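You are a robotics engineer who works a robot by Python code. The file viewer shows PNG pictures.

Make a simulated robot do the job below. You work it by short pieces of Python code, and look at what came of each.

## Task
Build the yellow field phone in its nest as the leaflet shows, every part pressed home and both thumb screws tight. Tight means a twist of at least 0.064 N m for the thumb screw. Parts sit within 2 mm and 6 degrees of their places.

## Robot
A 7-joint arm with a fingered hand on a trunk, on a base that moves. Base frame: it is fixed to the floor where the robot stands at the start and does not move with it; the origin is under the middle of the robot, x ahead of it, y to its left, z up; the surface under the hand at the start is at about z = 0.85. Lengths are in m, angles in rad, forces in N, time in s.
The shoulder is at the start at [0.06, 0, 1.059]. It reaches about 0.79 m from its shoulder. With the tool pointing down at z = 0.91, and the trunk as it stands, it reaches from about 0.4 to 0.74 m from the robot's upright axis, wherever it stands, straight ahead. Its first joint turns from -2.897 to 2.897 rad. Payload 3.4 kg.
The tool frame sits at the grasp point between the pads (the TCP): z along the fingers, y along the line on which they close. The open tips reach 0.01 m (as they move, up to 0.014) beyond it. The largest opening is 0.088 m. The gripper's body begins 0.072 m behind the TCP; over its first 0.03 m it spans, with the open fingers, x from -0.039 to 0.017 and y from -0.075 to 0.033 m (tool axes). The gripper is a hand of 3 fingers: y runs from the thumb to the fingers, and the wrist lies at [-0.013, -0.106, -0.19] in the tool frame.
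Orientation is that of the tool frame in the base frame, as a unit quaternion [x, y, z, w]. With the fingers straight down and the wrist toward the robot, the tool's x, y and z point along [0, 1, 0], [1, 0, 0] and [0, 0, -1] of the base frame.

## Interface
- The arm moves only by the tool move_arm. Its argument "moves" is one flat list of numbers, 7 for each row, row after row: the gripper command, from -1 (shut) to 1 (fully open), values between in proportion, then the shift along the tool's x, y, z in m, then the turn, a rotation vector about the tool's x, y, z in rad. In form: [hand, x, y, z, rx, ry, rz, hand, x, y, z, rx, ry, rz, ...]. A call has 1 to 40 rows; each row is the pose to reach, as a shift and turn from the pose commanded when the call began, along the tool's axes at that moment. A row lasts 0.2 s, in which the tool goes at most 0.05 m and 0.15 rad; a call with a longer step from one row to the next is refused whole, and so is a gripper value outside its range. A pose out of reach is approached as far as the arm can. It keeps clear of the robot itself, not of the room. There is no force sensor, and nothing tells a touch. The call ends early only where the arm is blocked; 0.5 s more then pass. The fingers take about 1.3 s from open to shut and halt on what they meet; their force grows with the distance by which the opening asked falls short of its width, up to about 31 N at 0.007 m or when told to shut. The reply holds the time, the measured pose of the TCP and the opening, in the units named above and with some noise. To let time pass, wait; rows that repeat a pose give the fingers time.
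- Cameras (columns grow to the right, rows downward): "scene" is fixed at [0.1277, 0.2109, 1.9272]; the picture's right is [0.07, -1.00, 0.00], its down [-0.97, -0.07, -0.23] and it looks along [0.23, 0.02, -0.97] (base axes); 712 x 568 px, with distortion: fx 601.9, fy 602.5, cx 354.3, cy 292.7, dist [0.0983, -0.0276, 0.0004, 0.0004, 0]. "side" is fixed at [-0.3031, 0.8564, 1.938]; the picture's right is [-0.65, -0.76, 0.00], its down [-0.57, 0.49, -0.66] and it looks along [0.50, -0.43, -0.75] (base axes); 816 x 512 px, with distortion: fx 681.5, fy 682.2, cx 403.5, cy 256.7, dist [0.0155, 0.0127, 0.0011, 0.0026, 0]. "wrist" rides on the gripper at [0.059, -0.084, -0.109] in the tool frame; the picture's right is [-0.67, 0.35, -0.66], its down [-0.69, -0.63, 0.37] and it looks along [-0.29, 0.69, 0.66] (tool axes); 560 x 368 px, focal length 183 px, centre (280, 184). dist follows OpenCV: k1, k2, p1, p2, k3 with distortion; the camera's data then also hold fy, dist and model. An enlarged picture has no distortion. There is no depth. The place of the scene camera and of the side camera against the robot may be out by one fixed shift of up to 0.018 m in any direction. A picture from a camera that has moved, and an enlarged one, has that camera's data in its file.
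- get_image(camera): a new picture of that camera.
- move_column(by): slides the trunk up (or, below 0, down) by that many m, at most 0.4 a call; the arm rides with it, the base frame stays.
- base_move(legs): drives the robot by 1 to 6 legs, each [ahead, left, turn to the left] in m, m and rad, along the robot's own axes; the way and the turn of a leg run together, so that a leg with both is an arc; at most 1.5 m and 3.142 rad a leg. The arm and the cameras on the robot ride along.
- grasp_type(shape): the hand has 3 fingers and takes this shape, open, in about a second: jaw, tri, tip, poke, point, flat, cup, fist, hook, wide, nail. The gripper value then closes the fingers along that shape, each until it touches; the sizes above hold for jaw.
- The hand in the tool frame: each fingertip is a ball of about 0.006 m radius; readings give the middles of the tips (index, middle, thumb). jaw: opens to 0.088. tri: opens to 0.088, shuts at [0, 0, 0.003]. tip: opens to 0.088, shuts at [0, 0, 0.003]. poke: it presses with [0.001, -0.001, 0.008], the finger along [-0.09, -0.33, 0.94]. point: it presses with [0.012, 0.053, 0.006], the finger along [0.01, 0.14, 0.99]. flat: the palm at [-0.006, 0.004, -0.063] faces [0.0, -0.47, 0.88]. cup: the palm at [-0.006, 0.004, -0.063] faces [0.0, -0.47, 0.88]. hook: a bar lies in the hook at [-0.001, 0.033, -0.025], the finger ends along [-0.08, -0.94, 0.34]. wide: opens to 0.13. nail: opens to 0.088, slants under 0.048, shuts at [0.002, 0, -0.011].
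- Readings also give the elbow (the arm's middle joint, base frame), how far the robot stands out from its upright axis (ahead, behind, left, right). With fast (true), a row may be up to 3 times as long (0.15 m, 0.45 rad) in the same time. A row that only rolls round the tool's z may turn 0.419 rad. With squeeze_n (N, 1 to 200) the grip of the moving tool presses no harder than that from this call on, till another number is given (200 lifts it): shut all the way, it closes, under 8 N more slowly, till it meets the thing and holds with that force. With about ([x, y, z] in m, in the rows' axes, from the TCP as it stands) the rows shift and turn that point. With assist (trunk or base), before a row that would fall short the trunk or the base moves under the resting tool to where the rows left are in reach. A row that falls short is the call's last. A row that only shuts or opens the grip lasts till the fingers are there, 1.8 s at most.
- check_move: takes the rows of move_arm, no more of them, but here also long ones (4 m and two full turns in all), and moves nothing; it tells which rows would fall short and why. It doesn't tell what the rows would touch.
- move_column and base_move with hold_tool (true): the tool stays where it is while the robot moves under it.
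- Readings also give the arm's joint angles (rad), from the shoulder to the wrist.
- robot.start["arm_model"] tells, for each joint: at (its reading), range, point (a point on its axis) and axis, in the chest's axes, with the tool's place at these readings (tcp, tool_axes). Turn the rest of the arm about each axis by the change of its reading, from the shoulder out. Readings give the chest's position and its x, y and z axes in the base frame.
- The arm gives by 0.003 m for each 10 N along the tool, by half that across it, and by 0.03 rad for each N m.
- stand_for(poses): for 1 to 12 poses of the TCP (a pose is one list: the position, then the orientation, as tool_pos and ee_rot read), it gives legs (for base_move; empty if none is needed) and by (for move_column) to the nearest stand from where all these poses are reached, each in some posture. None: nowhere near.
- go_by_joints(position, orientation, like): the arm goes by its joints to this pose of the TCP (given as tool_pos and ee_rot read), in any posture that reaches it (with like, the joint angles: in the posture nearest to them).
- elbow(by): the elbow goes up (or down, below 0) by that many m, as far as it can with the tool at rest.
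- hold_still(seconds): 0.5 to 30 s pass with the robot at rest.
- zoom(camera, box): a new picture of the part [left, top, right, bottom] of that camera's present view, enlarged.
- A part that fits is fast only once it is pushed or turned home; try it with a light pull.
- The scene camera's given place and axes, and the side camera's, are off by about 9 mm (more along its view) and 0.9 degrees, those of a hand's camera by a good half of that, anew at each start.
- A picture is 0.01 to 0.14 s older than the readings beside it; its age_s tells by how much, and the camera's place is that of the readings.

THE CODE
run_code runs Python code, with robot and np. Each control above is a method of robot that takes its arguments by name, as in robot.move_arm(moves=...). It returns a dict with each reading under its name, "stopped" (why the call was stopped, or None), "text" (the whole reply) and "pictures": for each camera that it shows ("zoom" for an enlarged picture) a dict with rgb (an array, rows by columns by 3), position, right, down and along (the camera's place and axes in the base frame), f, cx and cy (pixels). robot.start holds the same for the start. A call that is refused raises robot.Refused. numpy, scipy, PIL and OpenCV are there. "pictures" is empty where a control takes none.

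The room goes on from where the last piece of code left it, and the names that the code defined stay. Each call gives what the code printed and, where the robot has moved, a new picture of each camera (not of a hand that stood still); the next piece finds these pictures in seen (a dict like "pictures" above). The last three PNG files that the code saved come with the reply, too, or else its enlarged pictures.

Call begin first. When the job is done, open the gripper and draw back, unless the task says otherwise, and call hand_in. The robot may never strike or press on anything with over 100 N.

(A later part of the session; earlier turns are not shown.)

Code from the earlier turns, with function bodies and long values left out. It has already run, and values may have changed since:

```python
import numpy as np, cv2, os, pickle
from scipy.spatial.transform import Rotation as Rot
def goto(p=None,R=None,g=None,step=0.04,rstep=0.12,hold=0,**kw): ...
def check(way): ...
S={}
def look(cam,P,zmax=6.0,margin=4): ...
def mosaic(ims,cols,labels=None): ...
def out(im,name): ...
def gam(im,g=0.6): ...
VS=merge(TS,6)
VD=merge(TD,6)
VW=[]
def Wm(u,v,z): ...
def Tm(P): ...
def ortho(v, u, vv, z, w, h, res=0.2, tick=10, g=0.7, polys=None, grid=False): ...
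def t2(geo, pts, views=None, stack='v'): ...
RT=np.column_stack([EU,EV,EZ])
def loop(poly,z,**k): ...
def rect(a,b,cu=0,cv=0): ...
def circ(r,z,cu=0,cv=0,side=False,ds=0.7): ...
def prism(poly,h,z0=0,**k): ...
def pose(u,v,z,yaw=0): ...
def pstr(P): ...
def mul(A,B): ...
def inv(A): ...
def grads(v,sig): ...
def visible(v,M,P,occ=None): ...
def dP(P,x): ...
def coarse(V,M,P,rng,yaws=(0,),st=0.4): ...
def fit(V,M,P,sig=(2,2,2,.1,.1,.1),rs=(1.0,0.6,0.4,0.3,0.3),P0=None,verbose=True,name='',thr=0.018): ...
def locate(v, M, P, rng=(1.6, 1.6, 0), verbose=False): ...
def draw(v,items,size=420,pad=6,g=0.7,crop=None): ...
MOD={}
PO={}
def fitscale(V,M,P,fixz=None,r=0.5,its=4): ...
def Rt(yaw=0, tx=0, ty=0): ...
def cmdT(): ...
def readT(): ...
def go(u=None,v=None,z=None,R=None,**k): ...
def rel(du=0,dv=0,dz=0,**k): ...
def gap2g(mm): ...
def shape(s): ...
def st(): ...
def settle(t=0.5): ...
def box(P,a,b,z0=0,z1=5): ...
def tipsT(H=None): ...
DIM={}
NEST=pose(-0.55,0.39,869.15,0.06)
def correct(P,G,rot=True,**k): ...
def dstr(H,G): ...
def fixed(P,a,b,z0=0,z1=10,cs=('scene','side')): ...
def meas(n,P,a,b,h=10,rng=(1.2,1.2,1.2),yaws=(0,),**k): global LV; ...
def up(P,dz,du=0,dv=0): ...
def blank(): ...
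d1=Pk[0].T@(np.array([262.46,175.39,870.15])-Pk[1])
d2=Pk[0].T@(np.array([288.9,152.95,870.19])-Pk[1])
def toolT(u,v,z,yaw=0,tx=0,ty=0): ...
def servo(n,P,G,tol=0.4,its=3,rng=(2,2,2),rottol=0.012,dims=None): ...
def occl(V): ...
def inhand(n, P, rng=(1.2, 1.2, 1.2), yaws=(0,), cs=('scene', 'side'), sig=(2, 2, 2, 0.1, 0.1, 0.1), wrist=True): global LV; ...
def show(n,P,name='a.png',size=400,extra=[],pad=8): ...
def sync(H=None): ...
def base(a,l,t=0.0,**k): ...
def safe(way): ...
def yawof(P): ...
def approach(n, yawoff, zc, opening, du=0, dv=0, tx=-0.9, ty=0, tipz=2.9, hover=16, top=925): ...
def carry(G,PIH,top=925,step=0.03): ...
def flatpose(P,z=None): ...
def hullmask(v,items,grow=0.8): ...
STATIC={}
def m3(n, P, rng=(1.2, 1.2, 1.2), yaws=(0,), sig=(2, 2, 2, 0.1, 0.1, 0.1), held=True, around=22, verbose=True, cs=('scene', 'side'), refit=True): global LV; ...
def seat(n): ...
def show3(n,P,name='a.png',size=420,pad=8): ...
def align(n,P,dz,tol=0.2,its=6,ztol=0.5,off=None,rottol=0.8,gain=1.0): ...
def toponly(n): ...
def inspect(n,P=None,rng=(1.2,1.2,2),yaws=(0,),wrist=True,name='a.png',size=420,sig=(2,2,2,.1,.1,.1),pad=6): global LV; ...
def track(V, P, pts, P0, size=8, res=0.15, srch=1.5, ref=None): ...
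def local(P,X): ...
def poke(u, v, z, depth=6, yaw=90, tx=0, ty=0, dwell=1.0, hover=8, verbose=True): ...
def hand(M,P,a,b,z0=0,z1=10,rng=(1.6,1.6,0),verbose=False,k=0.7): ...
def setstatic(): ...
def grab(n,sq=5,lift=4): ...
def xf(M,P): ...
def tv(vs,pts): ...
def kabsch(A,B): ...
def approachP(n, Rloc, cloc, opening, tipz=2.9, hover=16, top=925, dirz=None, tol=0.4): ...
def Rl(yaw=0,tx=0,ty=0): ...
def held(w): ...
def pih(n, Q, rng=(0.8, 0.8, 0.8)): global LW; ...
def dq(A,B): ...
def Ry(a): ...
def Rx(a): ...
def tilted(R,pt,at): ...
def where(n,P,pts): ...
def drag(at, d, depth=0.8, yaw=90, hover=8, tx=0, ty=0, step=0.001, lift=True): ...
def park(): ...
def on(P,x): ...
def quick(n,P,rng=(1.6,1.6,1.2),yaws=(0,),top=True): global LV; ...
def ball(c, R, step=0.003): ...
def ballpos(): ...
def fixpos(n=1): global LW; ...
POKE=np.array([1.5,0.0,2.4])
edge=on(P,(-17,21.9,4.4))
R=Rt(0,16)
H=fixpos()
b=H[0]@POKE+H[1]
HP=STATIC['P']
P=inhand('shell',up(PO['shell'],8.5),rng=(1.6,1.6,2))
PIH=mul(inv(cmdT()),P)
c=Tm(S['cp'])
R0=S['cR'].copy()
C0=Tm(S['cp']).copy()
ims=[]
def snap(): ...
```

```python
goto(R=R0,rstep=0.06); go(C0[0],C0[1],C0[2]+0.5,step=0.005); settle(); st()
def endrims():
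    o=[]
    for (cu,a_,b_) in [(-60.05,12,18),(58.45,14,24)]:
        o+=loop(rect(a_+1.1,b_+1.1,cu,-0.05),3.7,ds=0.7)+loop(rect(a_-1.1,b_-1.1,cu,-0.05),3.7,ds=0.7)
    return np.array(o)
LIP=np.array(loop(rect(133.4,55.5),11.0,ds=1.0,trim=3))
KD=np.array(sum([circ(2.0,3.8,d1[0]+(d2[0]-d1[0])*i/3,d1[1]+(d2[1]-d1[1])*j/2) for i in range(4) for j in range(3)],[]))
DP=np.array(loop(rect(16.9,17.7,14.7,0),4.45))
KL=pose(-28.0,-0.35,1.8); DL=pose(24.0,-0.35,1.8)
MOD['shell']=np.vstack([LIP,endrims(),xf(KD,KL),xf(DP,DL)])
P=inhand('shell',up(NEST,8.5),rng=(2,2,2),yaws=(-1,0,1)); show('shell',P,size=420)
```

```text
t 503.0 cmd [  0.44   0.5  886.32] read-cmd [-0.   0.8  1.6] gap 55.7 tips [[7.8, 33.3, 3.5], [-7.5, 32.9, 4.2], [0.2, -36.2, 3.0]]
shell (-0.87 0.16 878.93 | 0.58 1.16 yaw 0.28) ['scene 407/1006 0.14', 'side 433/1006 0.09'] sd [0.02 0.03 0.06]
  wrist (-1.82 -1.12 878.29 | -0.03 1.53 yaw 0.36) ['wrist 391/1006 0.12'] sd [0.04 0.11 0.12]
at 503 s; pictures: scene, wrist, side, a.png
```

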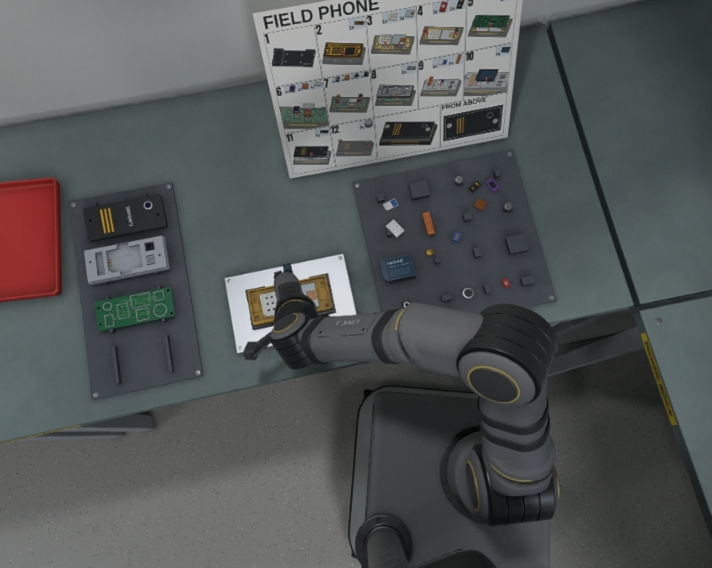

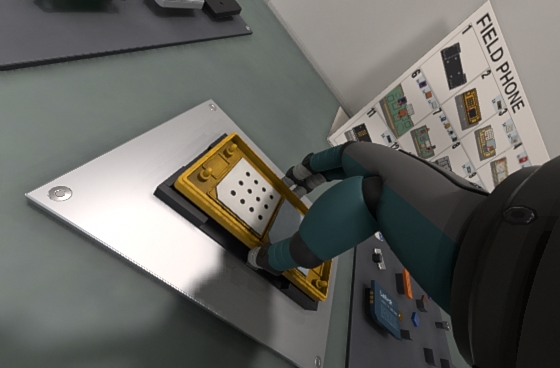

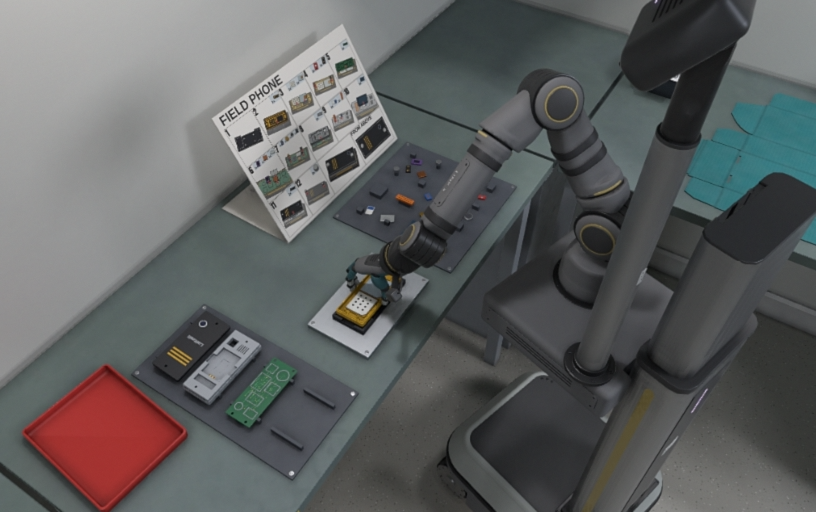

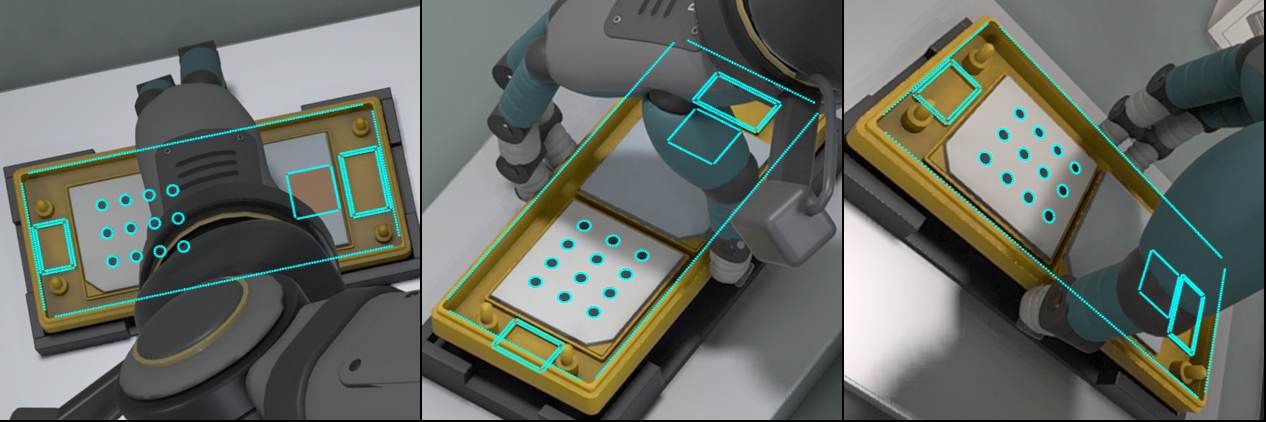

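```python
NEST=pose(-0.55,0.55,869.5,0.0)
lib=r'''
def eul(P): return Rot.from_matrix(P[0]).as_euler('xyz',degrees=True)
def lower(n,P,G,zs,tol=0.3,dims=None,maxtilt=2.2,meas_=None):
    for dz in zs:
        e=G[1]-P[1]; d=np.where(abs(e[:2])>tol,e[:2]*0.8,0); z=G[1][2]+dz-P[1][2]
        rel(d[0],d[1],z,step=0.0015); settle(); P0=up(P,z,*d)
        P=meas_(P0) if meas_ else inhand(n,P0,wrist=False)
        if abs(eul(P)[:2]).max()>maxtilt or P[1][2]>P0[1][2]+1.3: print('hung up'); break
    return P
'''
open('/workdir/lib8.py','a').write(lib); exec(lib)
P=lower('shell',P,NEST,[7.8,6.3,4.5,2.5,0.5,-0.5]); st()
if P[1][2]<869.9:
    goto(g=gap2g(72),hold=3); settle(); go(z=925,step=0.01); park()
    STATIC.update(M=MOD['shell'],P=flatpose(P,869.5),hide=[]); P=inspect('display')
else: show('shell',P)
```

```text
shell (-0.66 0.50 877.26 | 0.48 1.28 yaw -0.72) ['scene 398/1006 0.14', 'side 410/1006 0.09'] sd [0.02 0.03 0.06]
shell (-0.56 0.10 875.86 | 0.55 0.34 yaw -0.44) ['scene 386/1006 0.15', 'side 428/1006 0.09'] sd [0.02 0.03 0.07]
shell (1.21 0.33 873.95 | 0.63 -1.07 yaw -0.09) ['scene 280/1006 0.20', 'side 304/1006 0.15'] sd [0.02 0.04 0.08]
shell (-0.03 0.72 871.43 | 0.44 0.73 yaw 0.11) ['scene 322/1006 0.18', 'side 422/1006 0.10'] sd [0.03 0.03 0.07]
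shell (-0.74 0.25 870.26 | 0.68 -0.00 yaw 0.03) ['scene 368/1006 0.16', 'side 411/1006 0.10'] sd [0.02 0.03 0.06]
shell (0.07 1.07 869.05 | 0.74 -0.42 yaw -0.11) ['scene 313/1006 0.18', 'side 399/1006 0.10'] sd [0.03 0.03 0.07]
t 510.2 cmd [ -1.13   1.41 876.74] read-cmd [1.4 0.5 0.9] gap 56.2 tips [[6.5, 32.3, 3.7], [-8.2, 32.5, 4.1], [-0.2, -36.0, 2.6]]
display off seat (-0.77 -0.48 0.15 | 0.14 0.52 yaw 0.27) abs (22.91 0.13 871.46 | 0.15 0.52 yaw 0.41) ['scene 191/338 0.12', 'side 262/338 0.06', 'wrist 130/338 0.13'] sd [0.03 0.03 0.05]
at 518 s; pictures: scene, wrist, side, a.png
```

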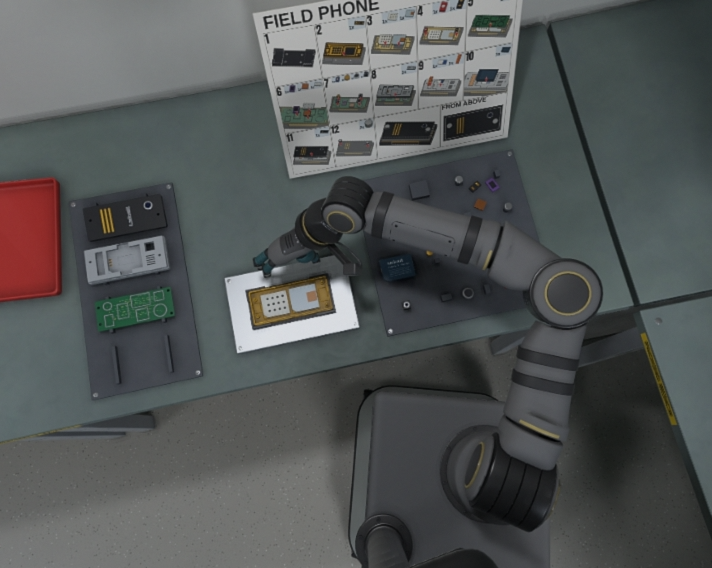

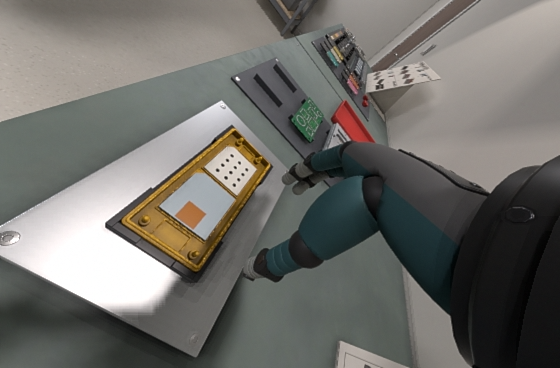

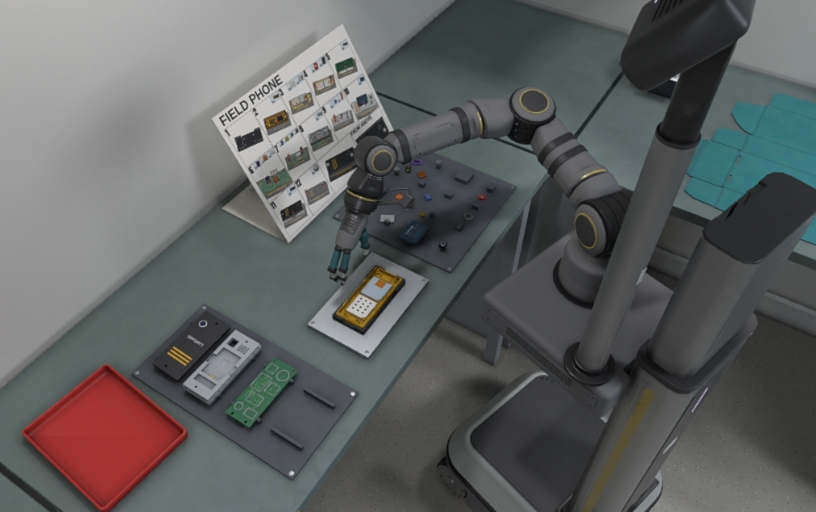

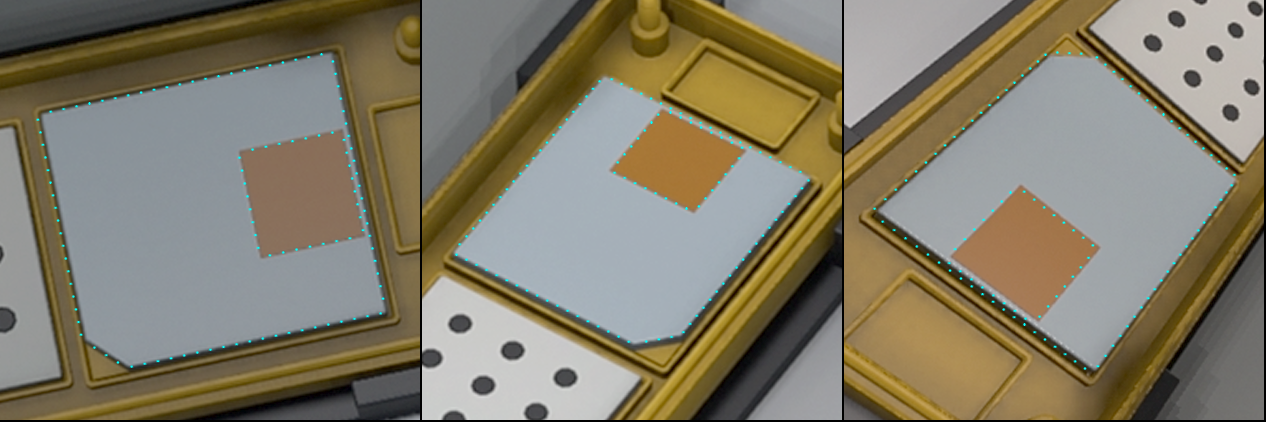

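```python
shape('poke'); s=seat('display')[1]; poke(s[0]-2,s[1],s[2]+4.4,depth=4.5)
s=seat('keypad')[1]; poke(s[0],s[1],s[2]+3.5,depth=4.5)
go(z=925); go(375,120,930,Rt(30)); shape('nail'); settle()
F=fixed(STATIC['P'],140,62); HP=fit(F,np.vstack([LIP,endrims()]),flatpose(STATIC['P'],869.5),sig=(.5,.5,.02,.0003,.0003,.005),name='housing')
KL=mul(inv(HP),fit(F,KD,mul(HP,KL),sig=(.5,.5,.3,.002,.002,.02),name='keypad')); DL=mul(inv(HP),fit(F,DP,mul(HP,DL),sig=(.5,.5,.3,.002,.002,.02),name='display')); print(pstr(KL),pstr(DL))
STATIC['P']=HP; VH2=F
out(np.vstack([ortho(v,0,0,873.2,150,70,0.14,polys=[([tuple(on(HP,(x,y,3.7))) for x,y in rect(a_,b_,cu,-0.05)],(0,0,255)) for (cu,a_,b_) in [(-60.05,12,18),(58.45,14,24)]]) for v in F]),'a.png')
```

```text
t 524.7 cmd [ 21.67   2.1  879.82] read-cmd [-1.   0.5  2.5] gap 0.0 tips [[2.0, -2.6, 2.2], [-7.0, -3.3, -38.8], [4.9, -3.3, -33.5]]
  tip [ 23.3   0.6 880.1]
t 530.8 cmd [-28.33   1.97 878.92] read-cmd [-0.3  2.   4.3] gap 0.0 tips [[1.9, -1.4, 1.6], [-7.0, -3.3, -38.8], [4.9, -3.3, -33.5]]
  tip [-27.3   2.  881.6]
housing (-0.72 0.42 869.50 | 0.02 -0.01 yaw 0.17) ['scene 275/712 0.22', 'side 311/712 0.15'] sd [0.02 0.02 0.02]
keypad (-29.22 0.02 871.23 | 0.03 -0.03 yaw 0.19) ['scene 184/204 0.07', 'side 201/204 0.05'] sd [0.03 0.03 0.07]
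display (23.51 -0.03 871.67 | 0.03 -0.04 yaw 0.14) ['scene 43/90 0.06', 'side 59/90 0.06'] sd [0.07 0.12 0.14]
(-28.50 -0.32 1.74 | 0.01 -0.02 yaw 0.02) (24.23 -0.52 2.16 | 0.02 -0.03 yaw -0.03)
at 538 s; pictures: scene, wrist, side, a.png
```

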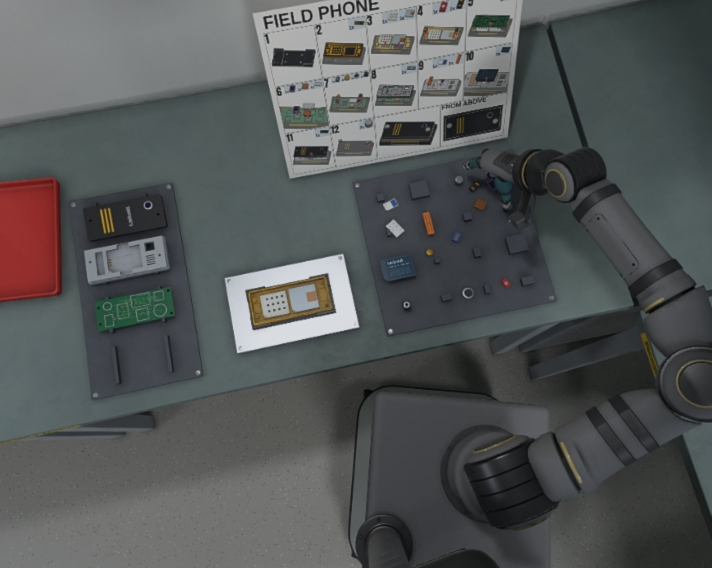

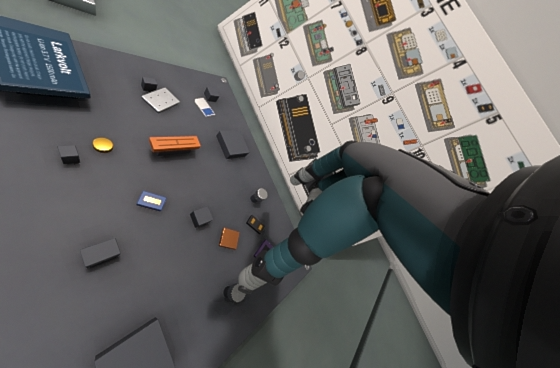

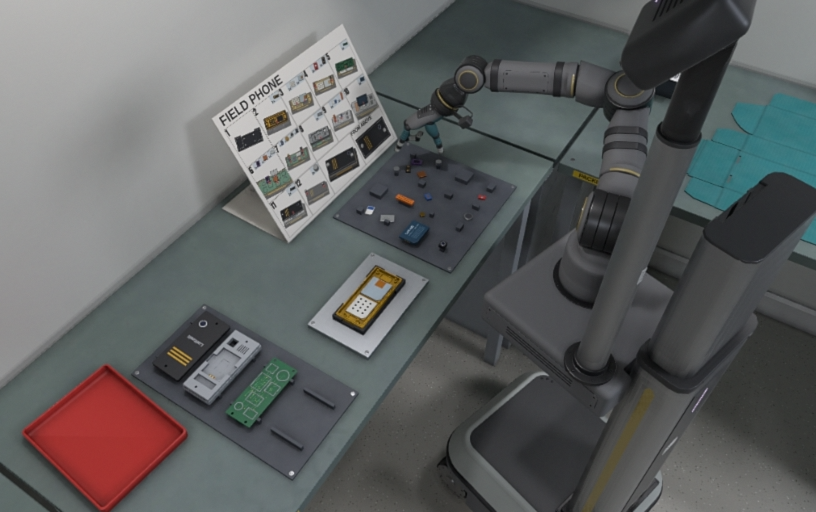

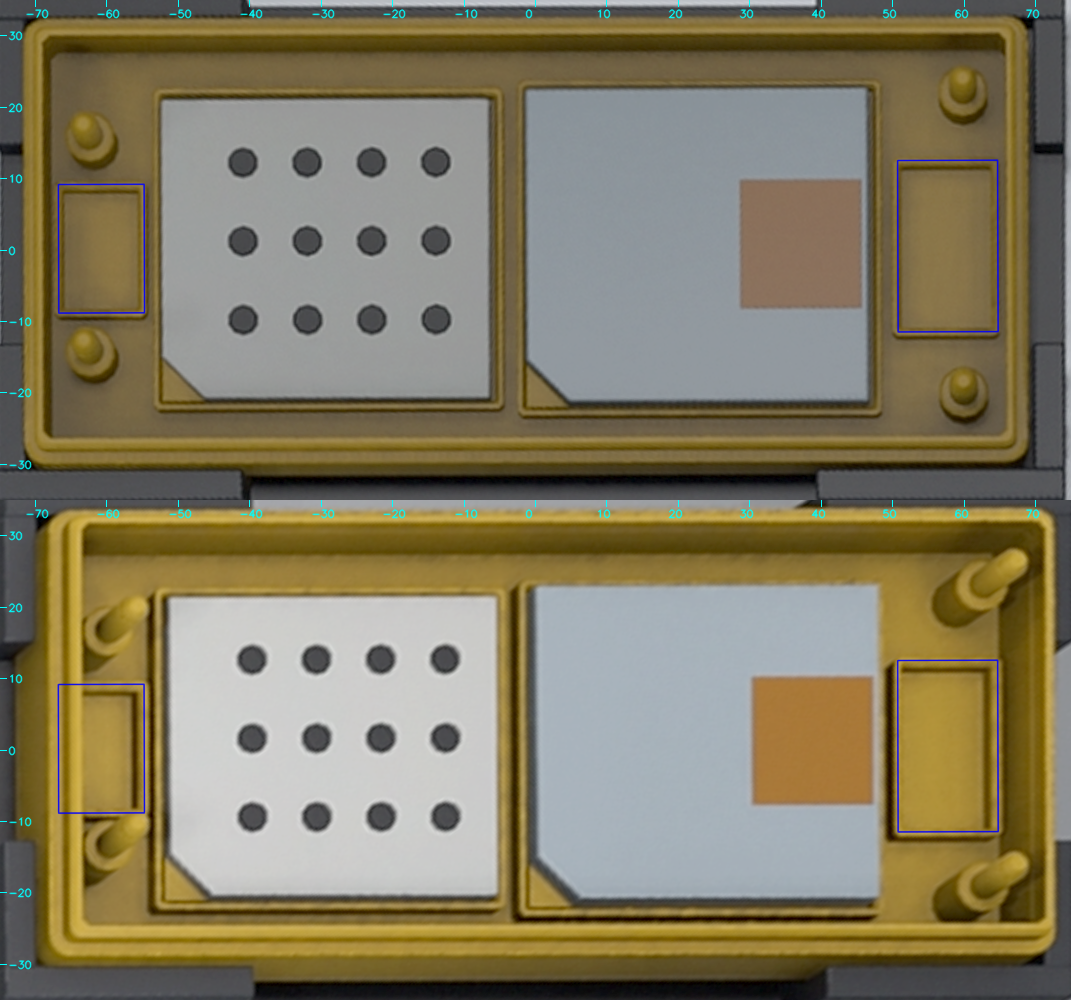

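```python
HP=pose(-0.74,0.12,869.5,0.12)
KL=mul(inv(HP),fit(VH2,KD,mul(HP,KL),sig=(.5,.5,.3,.002,.002,.02),verbose=False)); DL=mul(inv(HP),fit(VH2,DP,mul(HP,DL),sig=(.5,.5,.3,.002,.002,.02),verbose=False))
STATIC.update(M=np.vstack([xf(KD,KL),xf(KD,KL),xf(DP,DL),xf(DP,DL),LIP[::2]]),P=HP,hide=[])
lib=r'''
TRAY=854.2
NAILC=np.array([2.0,0,-11.0])
def nailpick(n,yawoff,opening,du=0,dv=0,press=1.0,sq=5,top=915,surf=TRAY,tx=0,ty=0,close=True):
    P=PO[n]; yw=yawof(P)+yawoff; Rr=Rl(yw,tx,ty); c=on(P,(du,dv,0)); c[2]=surf+6.6; c=c-Rr@NAILC; R=RT@Rr
    safe([(Wm(c[0],c[1],top),R),(Wm(*c),R)])
    go(c[0],c[1],top,R,g=gap2g(opening)); go(z=c[2]+14,step=0.015); settle()
    servo(n,P,(Rr,c+[0,0,14]),tol=0.6,its=2); rel(dz=-10.5,step=0.005); settle()
    v=servo(n,P,(Rr,c+[0,0,3.5]),tol=0.45,its=2); st()
    rel(dz=c[2]-press-v.H[1][2],step=0.002); settle(); st()
    if close: goto(g=-1,hold=1,squeeze_n=sq); settle(); st()
def tipsin(P): print('tips in part',[local(P,t).round(1).tolist() for t in tipsT()[::2]])
'''
open('/workdir/lib8.py','a').write(lib); exec(lib)
nailpick('ear',90,22)
P=inhand('ear',PO['ear'],rng=(2,2,2),yaws=(-6,-3,0,3,6)); tipsin(P); show('ear',P,'a.png',size=400,pad=14)
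rel(dz=5,step=0.004); settle(); st()
P=inhand('ear',up(P,3),rng=(2,2,3.6),yaws=(-3,0,3)); tipsin(P); show('ear',P,'b.png',size=400,pad=14)
```

```text
servo 0 d=[ 0.34 -0.55  0.45] rot(mrad)=[-6.3 -2.  -0.6]
servo 2 d=[-0.15 -0.08  0.03] rot(mrad)=[-4.1 -2.5 -1.7]
t 544.4 cmd [377.15 148.15 852.72] read-cmd [-0.3 -0.2 -0.2] gap 21.1 tips [[1.5, 17.9, -10.6], [-7.0, -3.3, -38.8], [2.2, -16.7, -12.1]]
t 546.2 cmd [377.15 148.15 848.19] read-cmd [-0.4  0.1  2.4] gap 21.7 tips [[1.8, 16.7, -11.2], [-7.0, -3.3, -38.8], [1.2, -17.2, -11.0]]
t 547.8 cmd [377.15 148.15 848.19] read-cmd [-0.9  0.2  2. ] gap 9.2 tips [[3.2, 9.6, -10.8], [-6.8, -3.0, -44.6], [1.2, -12.3, -12.2]]
ear (375.76 145.72 854.96 | 3.31 -4.17 yaw -60.23) ['scene 60/110 0.11', 'side 22/83 0.23'] sd [0.11 0.14 0.22]
  wrist (376.08 146.65 854.05 | 1.80 -1.01 yaw -60.19) ['wrist 84/99 0.04'] sd [0.06 0.46 0.44]
tips in part [[-11.2, -1.1, 6.9], [10.7, 1.0, 6.7]]
t 549.2 cmd [377.15 148.15 853.19] read-cmd [-0.5  0.4 -0.6] gap 8.7 tips [[3.2, 9.6, -10.8], [-6.6, -2.1, -48.4], [1.2, -12.3, -12.2]]
ear (376.66 145.66 855.06 | -0.23 -7.70 yaw -58.40) ['scene 34/115 0.18', 'side 26/85 0.22'] sd [0.15 0.17 0.22]
  wrist (375.89 146.03 855.54 | -1.25 -5.21 yaw -58.85) ['wrist 62/100 0.09'] sd [0.13 0.65 0.67]
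tips in part [[-11.0, -1.5, 9.9], [10.9, 0.0, 8.4]]
at 549 s; pictures: scene, wrist, side, a.png, b.png
```

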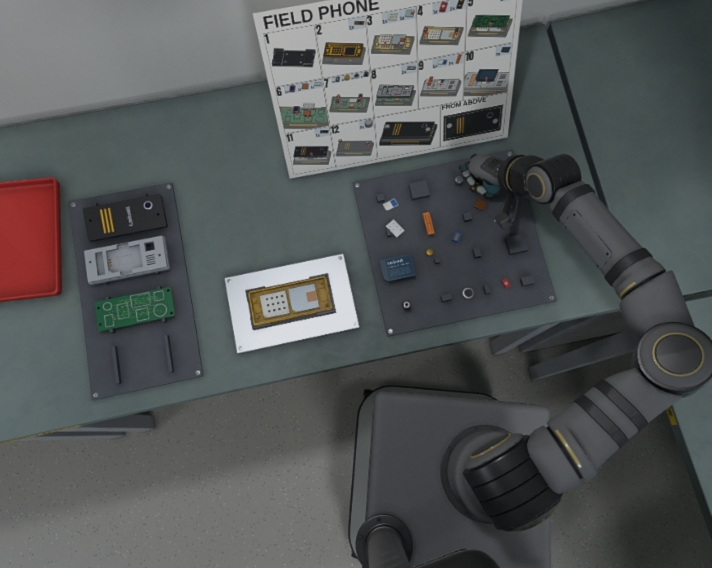

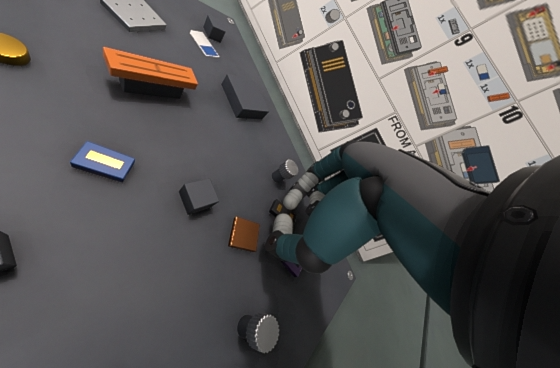

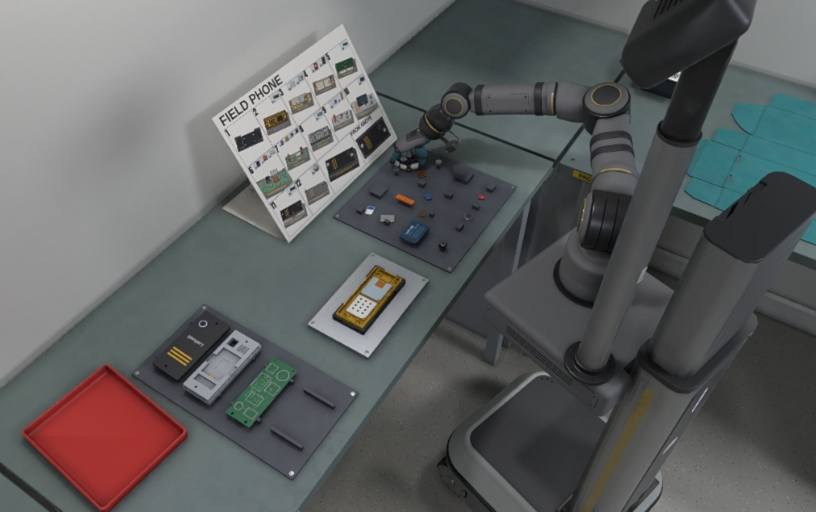

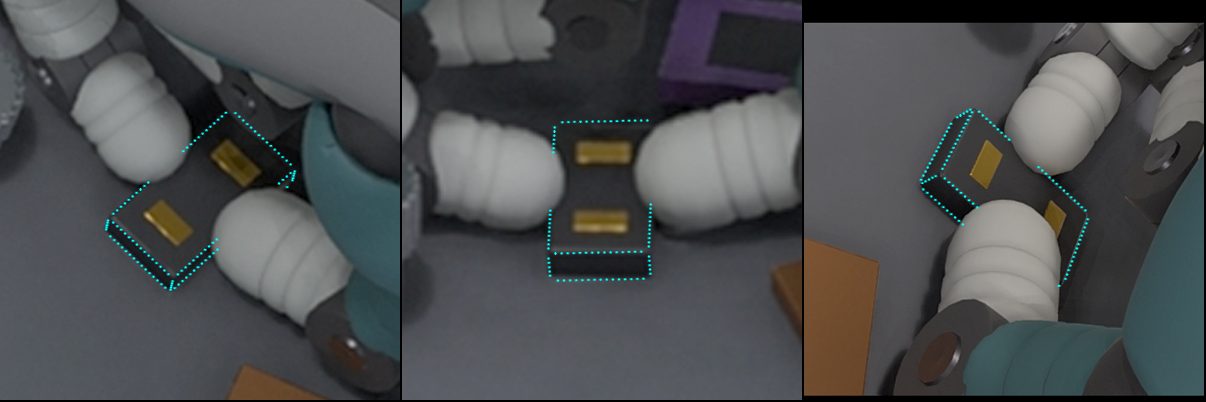

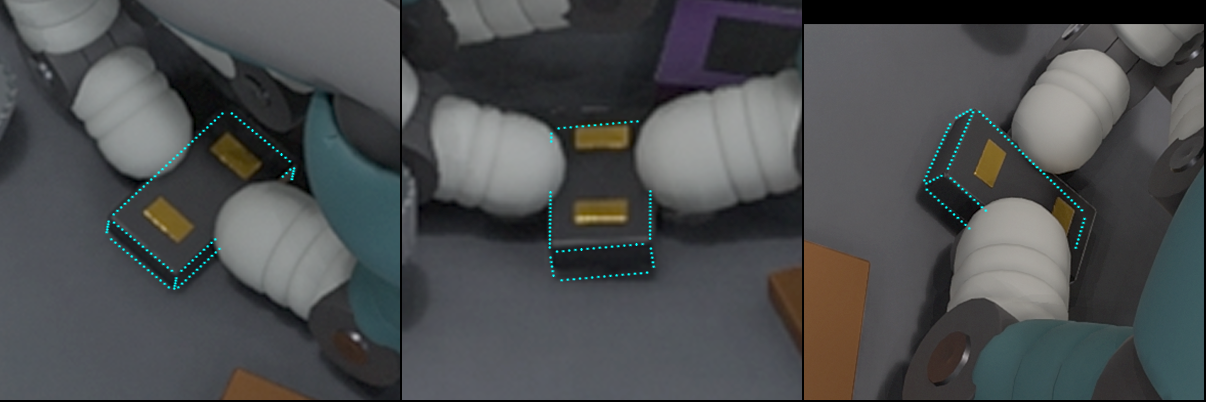

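```python
E0=pose(375.77,146.95,854.2,-59.9)
g=(390,122,857,130,140,0.2)
for pts in [[(230,238),(887,236)],[(282,208),(939,205)]]: print(local(E0,t2(g,pts,stack='h')[0]).round(2))
MOD['ear']=np.array(prism(rect(11.6,21.6),4.5)+2*sum([loop(rect(5.9,2.9,0,s*6.05),4.9,ds=0.4,trim=0.3) for s in(-1,1)],[])); DIM['ear']=np.array([11.6,21.6,4.5])
fit([VS,VD,VW[0]],MOD['ear'],E0,sig=(1,1,.5,.01,.01,.05))
rel(dz=2,step=0.004); settle(); st()
P=inhand('ear',up(E0,4.5),rng=(2,2,2.4),yaws=(-3,0,3),sig=(2,2,2,.2,.2,.1)); tipsin(P)
Q=pih('ear',mul(inv(readT()),P)); print(pstr(Q))
for k in range(2):
    rel(du=-8,dv=-14,step=0.008); rel(du=8,dv=14,step=0.008); settle(2); Q1=pih('ear',Q); print(dq(Q,Q1)); Q=Q1; st()
P=inhand('ear',mul(readT(),Q),sig=(2,2,2,.2,.2,.1)); tipsin(P); show('ear',P,'a.png',size=400,pad=14)
```

```text
[ 0.33 -6.25  4.81]
[0.27 5.75 4.85]
 (375.68 146.70 854.33 | 0.62 0.03 yaw -59.88) ['scene 127/291 0.16', 'side 79/257 0.29', 'wrist 87/291 0.22'] sd [0.05 0.06 0.08]
t 550.5 cmd [377.15 148.15 855.19] read-cmd [-1.7 -0.1 -0.3] gap 8.3 tips [[3.2, 8.2, -10.9], [-6.6, -2.1, -48.4], [1.2, -12.3, -12.2]]
ear (375.93 145.48 859.05 | 5.97 -2.45 yaw -59.93) ['scene 109/245 0.15', 'side 96/221 0.18'] sd [0.09 0.11 0.11]
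  wrist (375.22 145.72 857.30 | 3.41 -2.81 yaw -59.72) ['wrist 156/182 0.06'] sd [0.06 0.46 0.44]
tips in part [[-10.4, -1.6, 7.4], [10.1, 0.5, 7.7]]
(1.82 -1.36 -3.16 | -176.34 2.39 yaw -90.25)
shift [-0.33 -0.58  1.  ] turn [ 3.7 -4.1 -0.2]
t 554.8 cmd [377.15 148.15 855.19] read-cmd [-1.9  0.1 -1.3] gap 6.6 tips [[3.2, 8.5, -10.0], [-7.1, -3.4, -47.6], [2.2, -12.3, -11.6]]
shift [-0.25  0.33  0.41] turn [0.4 0.1 0.1]
t 559.1 cmd [377.15 148.15 855.19] read-cmd [-2.7 -1.6 -1.2] gap 6.6 tips [[3.2, 8.5, -10.0], [-6.2, -3.6, -47.6], [2.2, -12.3, -11.6]]
ear (376.43 144.79 856.27 | 9.68 -8.59 yaw -60.84) ['scene 139/249 0.11', 'side 97/237 0.17'] sd [0.08 0.1  0.11]
  wrist (375.53 144.67 856.71 | 8.00 -6.89 yaw -59.95) ['wrist 181/216 0.06'] sd [0.06 0.38 0.37]
tips in part [[-9.7, -2.6, 9.8], [11.1, -1.5, 8.2]]
at 559 s; pictures: scene, wrist, side, a.png
```

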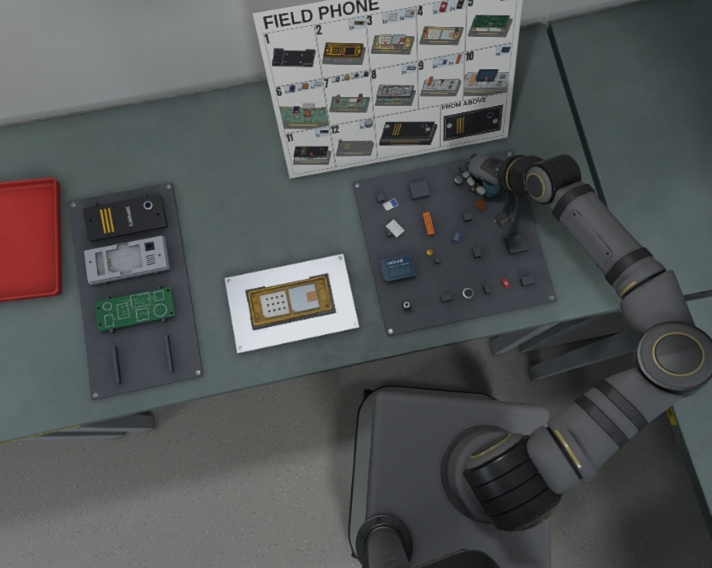

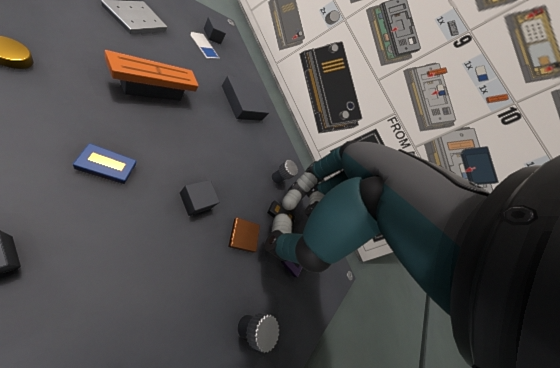

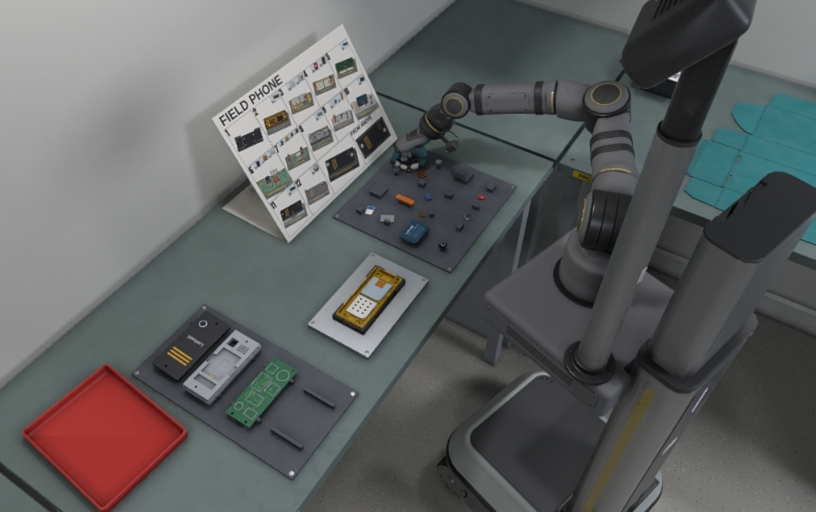

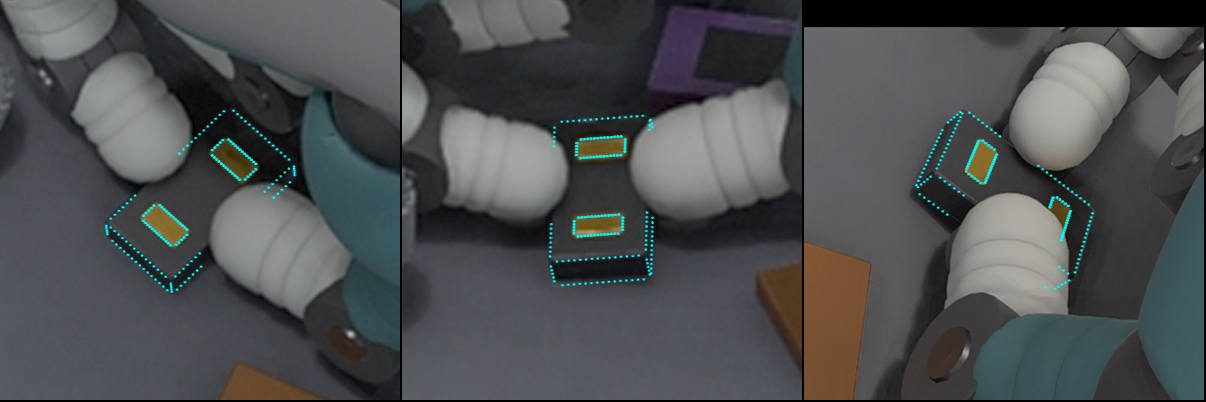

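```python
rel(dz=4,step=0.004); settle(); st(); Q1=pih('ear',Q); print(dq(Q,Q1)); Q=Q1
for k in range(2):
    rel(du=-8,dv=-14,step=0.008); rel(du=8,dv=14,step=0.008); settle(2); Q1=pih('ear',Q); print(dq(Q,Q1)); Q=Q1; st()
P=inhand('ear',mul(readT(),Q),sig=(2,2,2,.2,.2,.1)); tipsin(P); show('ear',P,'a.png',size=400,pad=14)
```

```text
t 560.3 cmd [377.15 148.15 859.19] read-cmd [-0.9 -0.2 -2.3] gap 6.6 tips [[3.2, 8.5, -10.0], [-6.2, -3.6, -47.6], [2.2, -12.3, -11.6]]
shift [ 0.01 -0.14 -0.07] turn [ 0.7 -0.7  0.4]
shift [-0.07  0.06  0.08] turn [ 0.3 -0.4  0.4]
t 564.3 cmd [377.15 148.15 859.19] read-cmd [-1.3  0.8 -1.4] gap 6.6 tips [[3.2, 8.5, -10.0], [-6.2, -3.6, -47.6], [2.2, -12.3, -11.6]]
shift [ 0.61 -0.37 -0.09] turn [-2.9 -0.4  1.7]
t 568.5 cmd [377.15 148.15 859.19] read-cmd [-0.6  0.2 -1. ] gap 6.3 tips [[2.7, 8.3, -11.6], [-6.8, -2.1, -48.2], [3.8, -11.8, -10.9]]
ear (376.78 144.63 860.74 | 9.87 -5.82 yaw -63.07) ['scene 136/250 0.09', 'side 87/218 0.20'] sd [0.08 0.12 0.11]
  wrist (375.94 145.23 861.72 | 9.39 -4.62 yaw -62.68) ['wrist 187/225 0.06'] sd [0.05 0.35 0.34]
tips in part [[-10.6, 0.1, 10.3], [9.4, -0.3, 7.7]]
at 569 s; pictures: scene, wrist, side, a.png
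```

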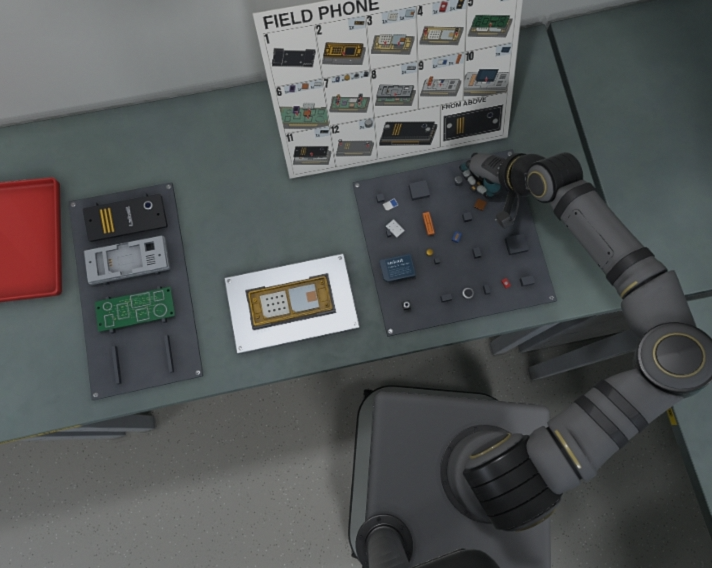

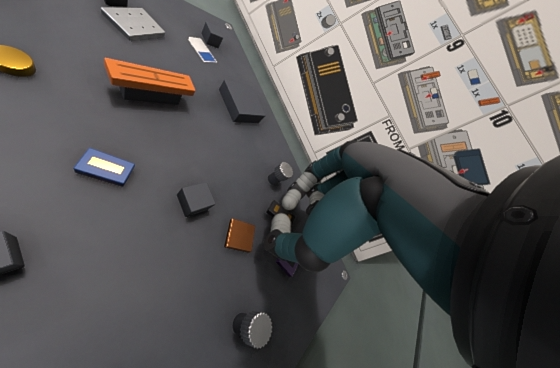

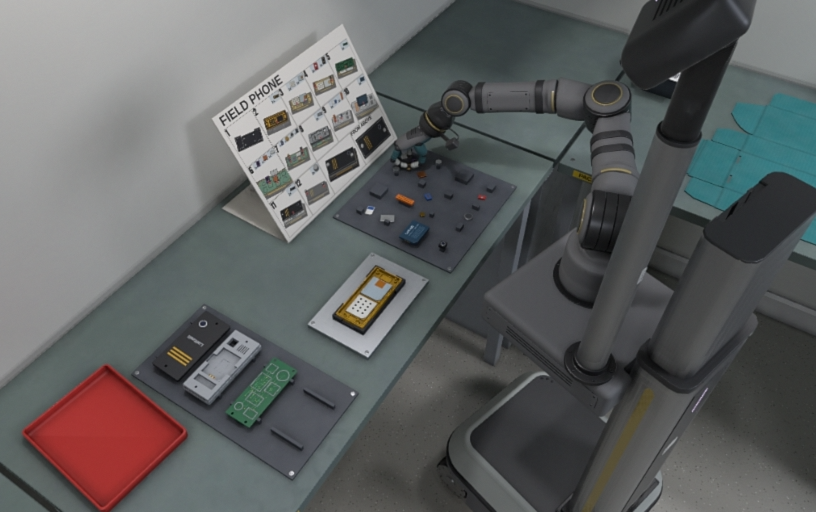

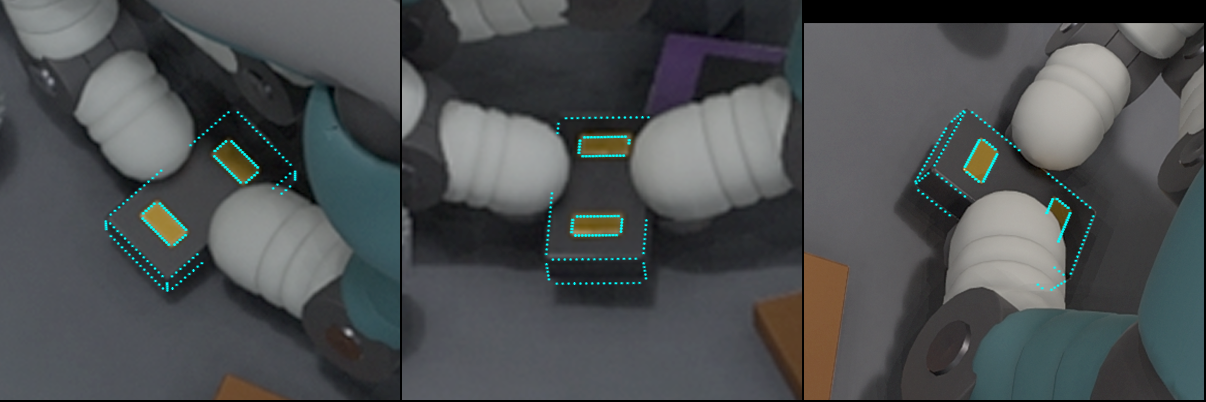

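```python
def cen(n,P): return on(P,(0,0,DIM[n][2]/2))
goto(hold=3,squeeze_n=2); settle(); st(); P1=inhand('ear',P,sig=(2,2,2,.2,.2,.1))
goto(g=gap2g(19),hold=4); settle(); st()
P2=inhand('ear',pose(P1[1][0],P1[1][1],TRAY,yawof(P1)),rng=(2.8,2.8,0),yaws=(-9,-6,-3,0,3,6,9),sig=(2,2,.2,.01,.01,.2)); show('ear',P2,'a.png',size=400,pad=14)
print('moved',(RT.T@S['cR']).T@(cen('ear',P2)-cen('ear',P1)),yawof(P2)-yawof(P1)); PO['ear']=flatpose(P2,TRAY)
print(check([(Wm(300,100,930),Rt(30)),(Wm(100,40,930),Rt(-30)),(Wm(58,0,920),Rt(-90)),(Wm(58,0,880),Rt(-90)),(Wm(58,0,880),Rt(-90,0,-25)),(Wm(58,0,880),Rt(-90,0,25))]))
```

```text
t 570.3 cmd [377.15 148.15 859.19] read-cmd [-0.6  0.2 -1. ] gap 5.6 tips [[3.2, 7.7, -10.0], [-6.6, -2.8, -43.7], [3.8, -11.8, -10.9]]
ear (377.30 145.04 860.38 | 13.73 -6.37 yaw -65.53) ['scene 134/244 0.11', 'side 61/232 0.19'] sd [0.09 0.12 0.12]
  wrist (376.55 144.99 861.66 | 12.81 -6.82 yaw -65.54) ['wrist 151/198 0.07'] sd [0.08 0.47 0.45]
t 572.8 cmd [377.15 148.15 859.19] read-cmd [-0.6  0.2 -1. ] gap 18.8 tips [[1.8, 15.8, -10.1], [-7.4, -3.0, -40.3], [1.6, -16.6, -10.6]]
ear (377.62 146.75 854.12 | 1.05 -0.22 yaw -67.94) ['scene 119/280 0.17', 'side 69/257 0.24'] sd [0.07 0.07 0.1 ]
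  wrist (376.90 147.41 854.59 | -0.32 0.83 yaw -67.13) ['wrist 164/206 0.06'] sd [0.06 0.45 0.46]
moved [-1.6028  1.0497  6.1797] -2.411517595382236
every row is in reach
fingertips at the last pose, as now bent (base frame): [[0.38, 0.277, 0.89], [0.354, 0.289, 0.913], [0.37, 0.309, 0.891]]
at 573 s; pictures: scene, wrist, side, a.png
```

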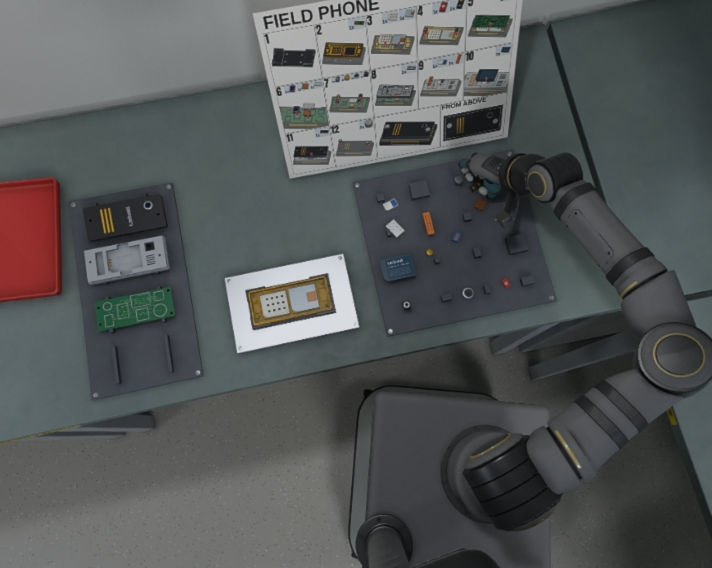

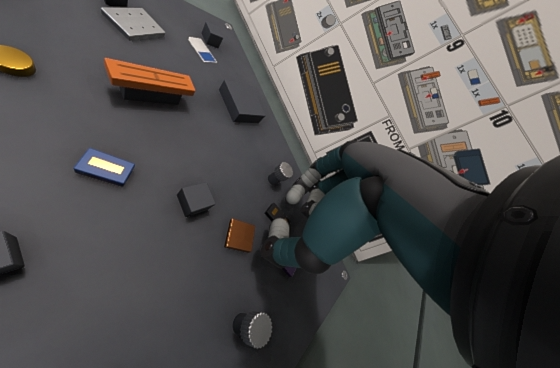

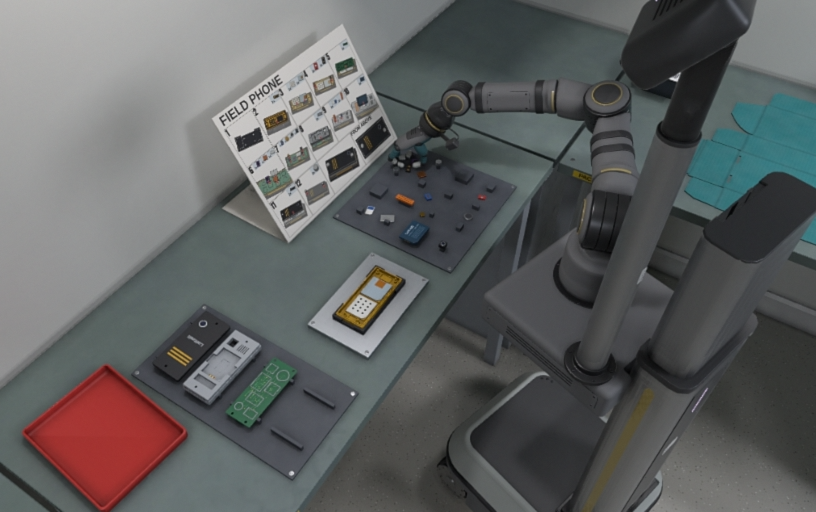

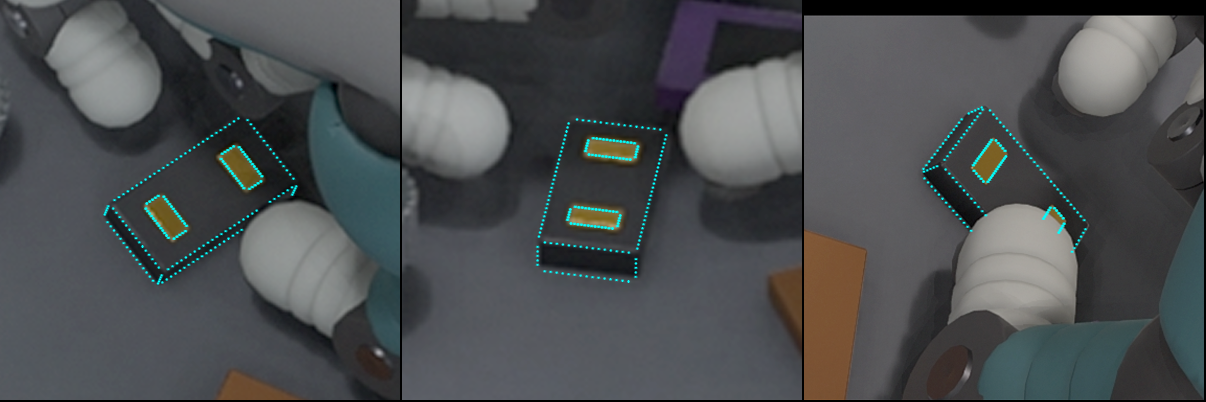

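```python
PO['ear']=pose(377.45,146.95,TRAY,-67.5)
rel(dz=12,step=0.006)
nailpick('ear',90,22,top=880)
rel(dz=10,step=0.006); rel(du=-6,dv=-8,step=0.004); rel(du=6,dv=8,step=0.004); settle(2); st()
P=inhand('ear',up(PO['ear'],6.5),rng=(2,2,2.8),yaws=(-4,0,4),sig=(2,2,2,.2,.2,.1)); tipsin(P); show('ear',P,'a.png',size=330,pad=14)
Q=pih('ear',mul(inv(readT()),P)); print(pstr(Q))
```

```text
servo 0 d=[-0.34  0.2   0.18] rot(mrad)=[-5.8 -0.6  0.4]
servo 2 d=[ 0.5  -0.89  0.99] rot(mrad)=[-5.8 -1.9  0.1]
t 579.3 cmd [380.28 147.74 853.36] read-cmd [-0.6  0.2  0.4] gap 20.4 tips [[2.3, 16.7, -9.7], [-7.4, -3.0, -40.3], [2.1, -17.4, -11.4]]
t 580.7 cmd [380.28 147.74 847.87] read-cmd [-1.6  0.1  1.3] gap 23.0 tips [[1.5, 16.6, -10.9], [-7.4, -3.0, -40.3], [1.6, -17.3, -11.5]]
t 582.3 cmd [380.28 147.74 847.87] read-cmd [-2.  -0.7  2.5] gap 9.6 tips [[3.9, 8.7, -11.0], [-6.9, -4.0, -43.9], [2.3, -12.7, -11.8]]
t 587.9 cmd [380.28 147.74 857.87] read-cmd [-0.4 -0.7 -1. ] gap 5.7 tips [[3.0, 8.7, -10.5], [-7.6, -1.9, -48.1], [1.6, -13.0, -11.0]]
ear (379.39 145.13 858.11 | 13.43 4.97 yaw -66.41) ['scene 152/233 0.08', 'side 77/230 0.19'] sd [0.1  0.15 0.13]
  wrist (378.73 145.44 858.67 | 13.64 5.49 yaw -66.45) ['wrist 169/213 0.04'] sd [0.1  0.36 0.35]
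tips in part [[-11.1, 0.4, 8.5], [10.5, 2.0, 10.7]]
(0.98 -1.38 -0.46 | -165.48 -5.98 yaw -90.65)
at 588 s; pictures: scene, wrist, side, a.png
```

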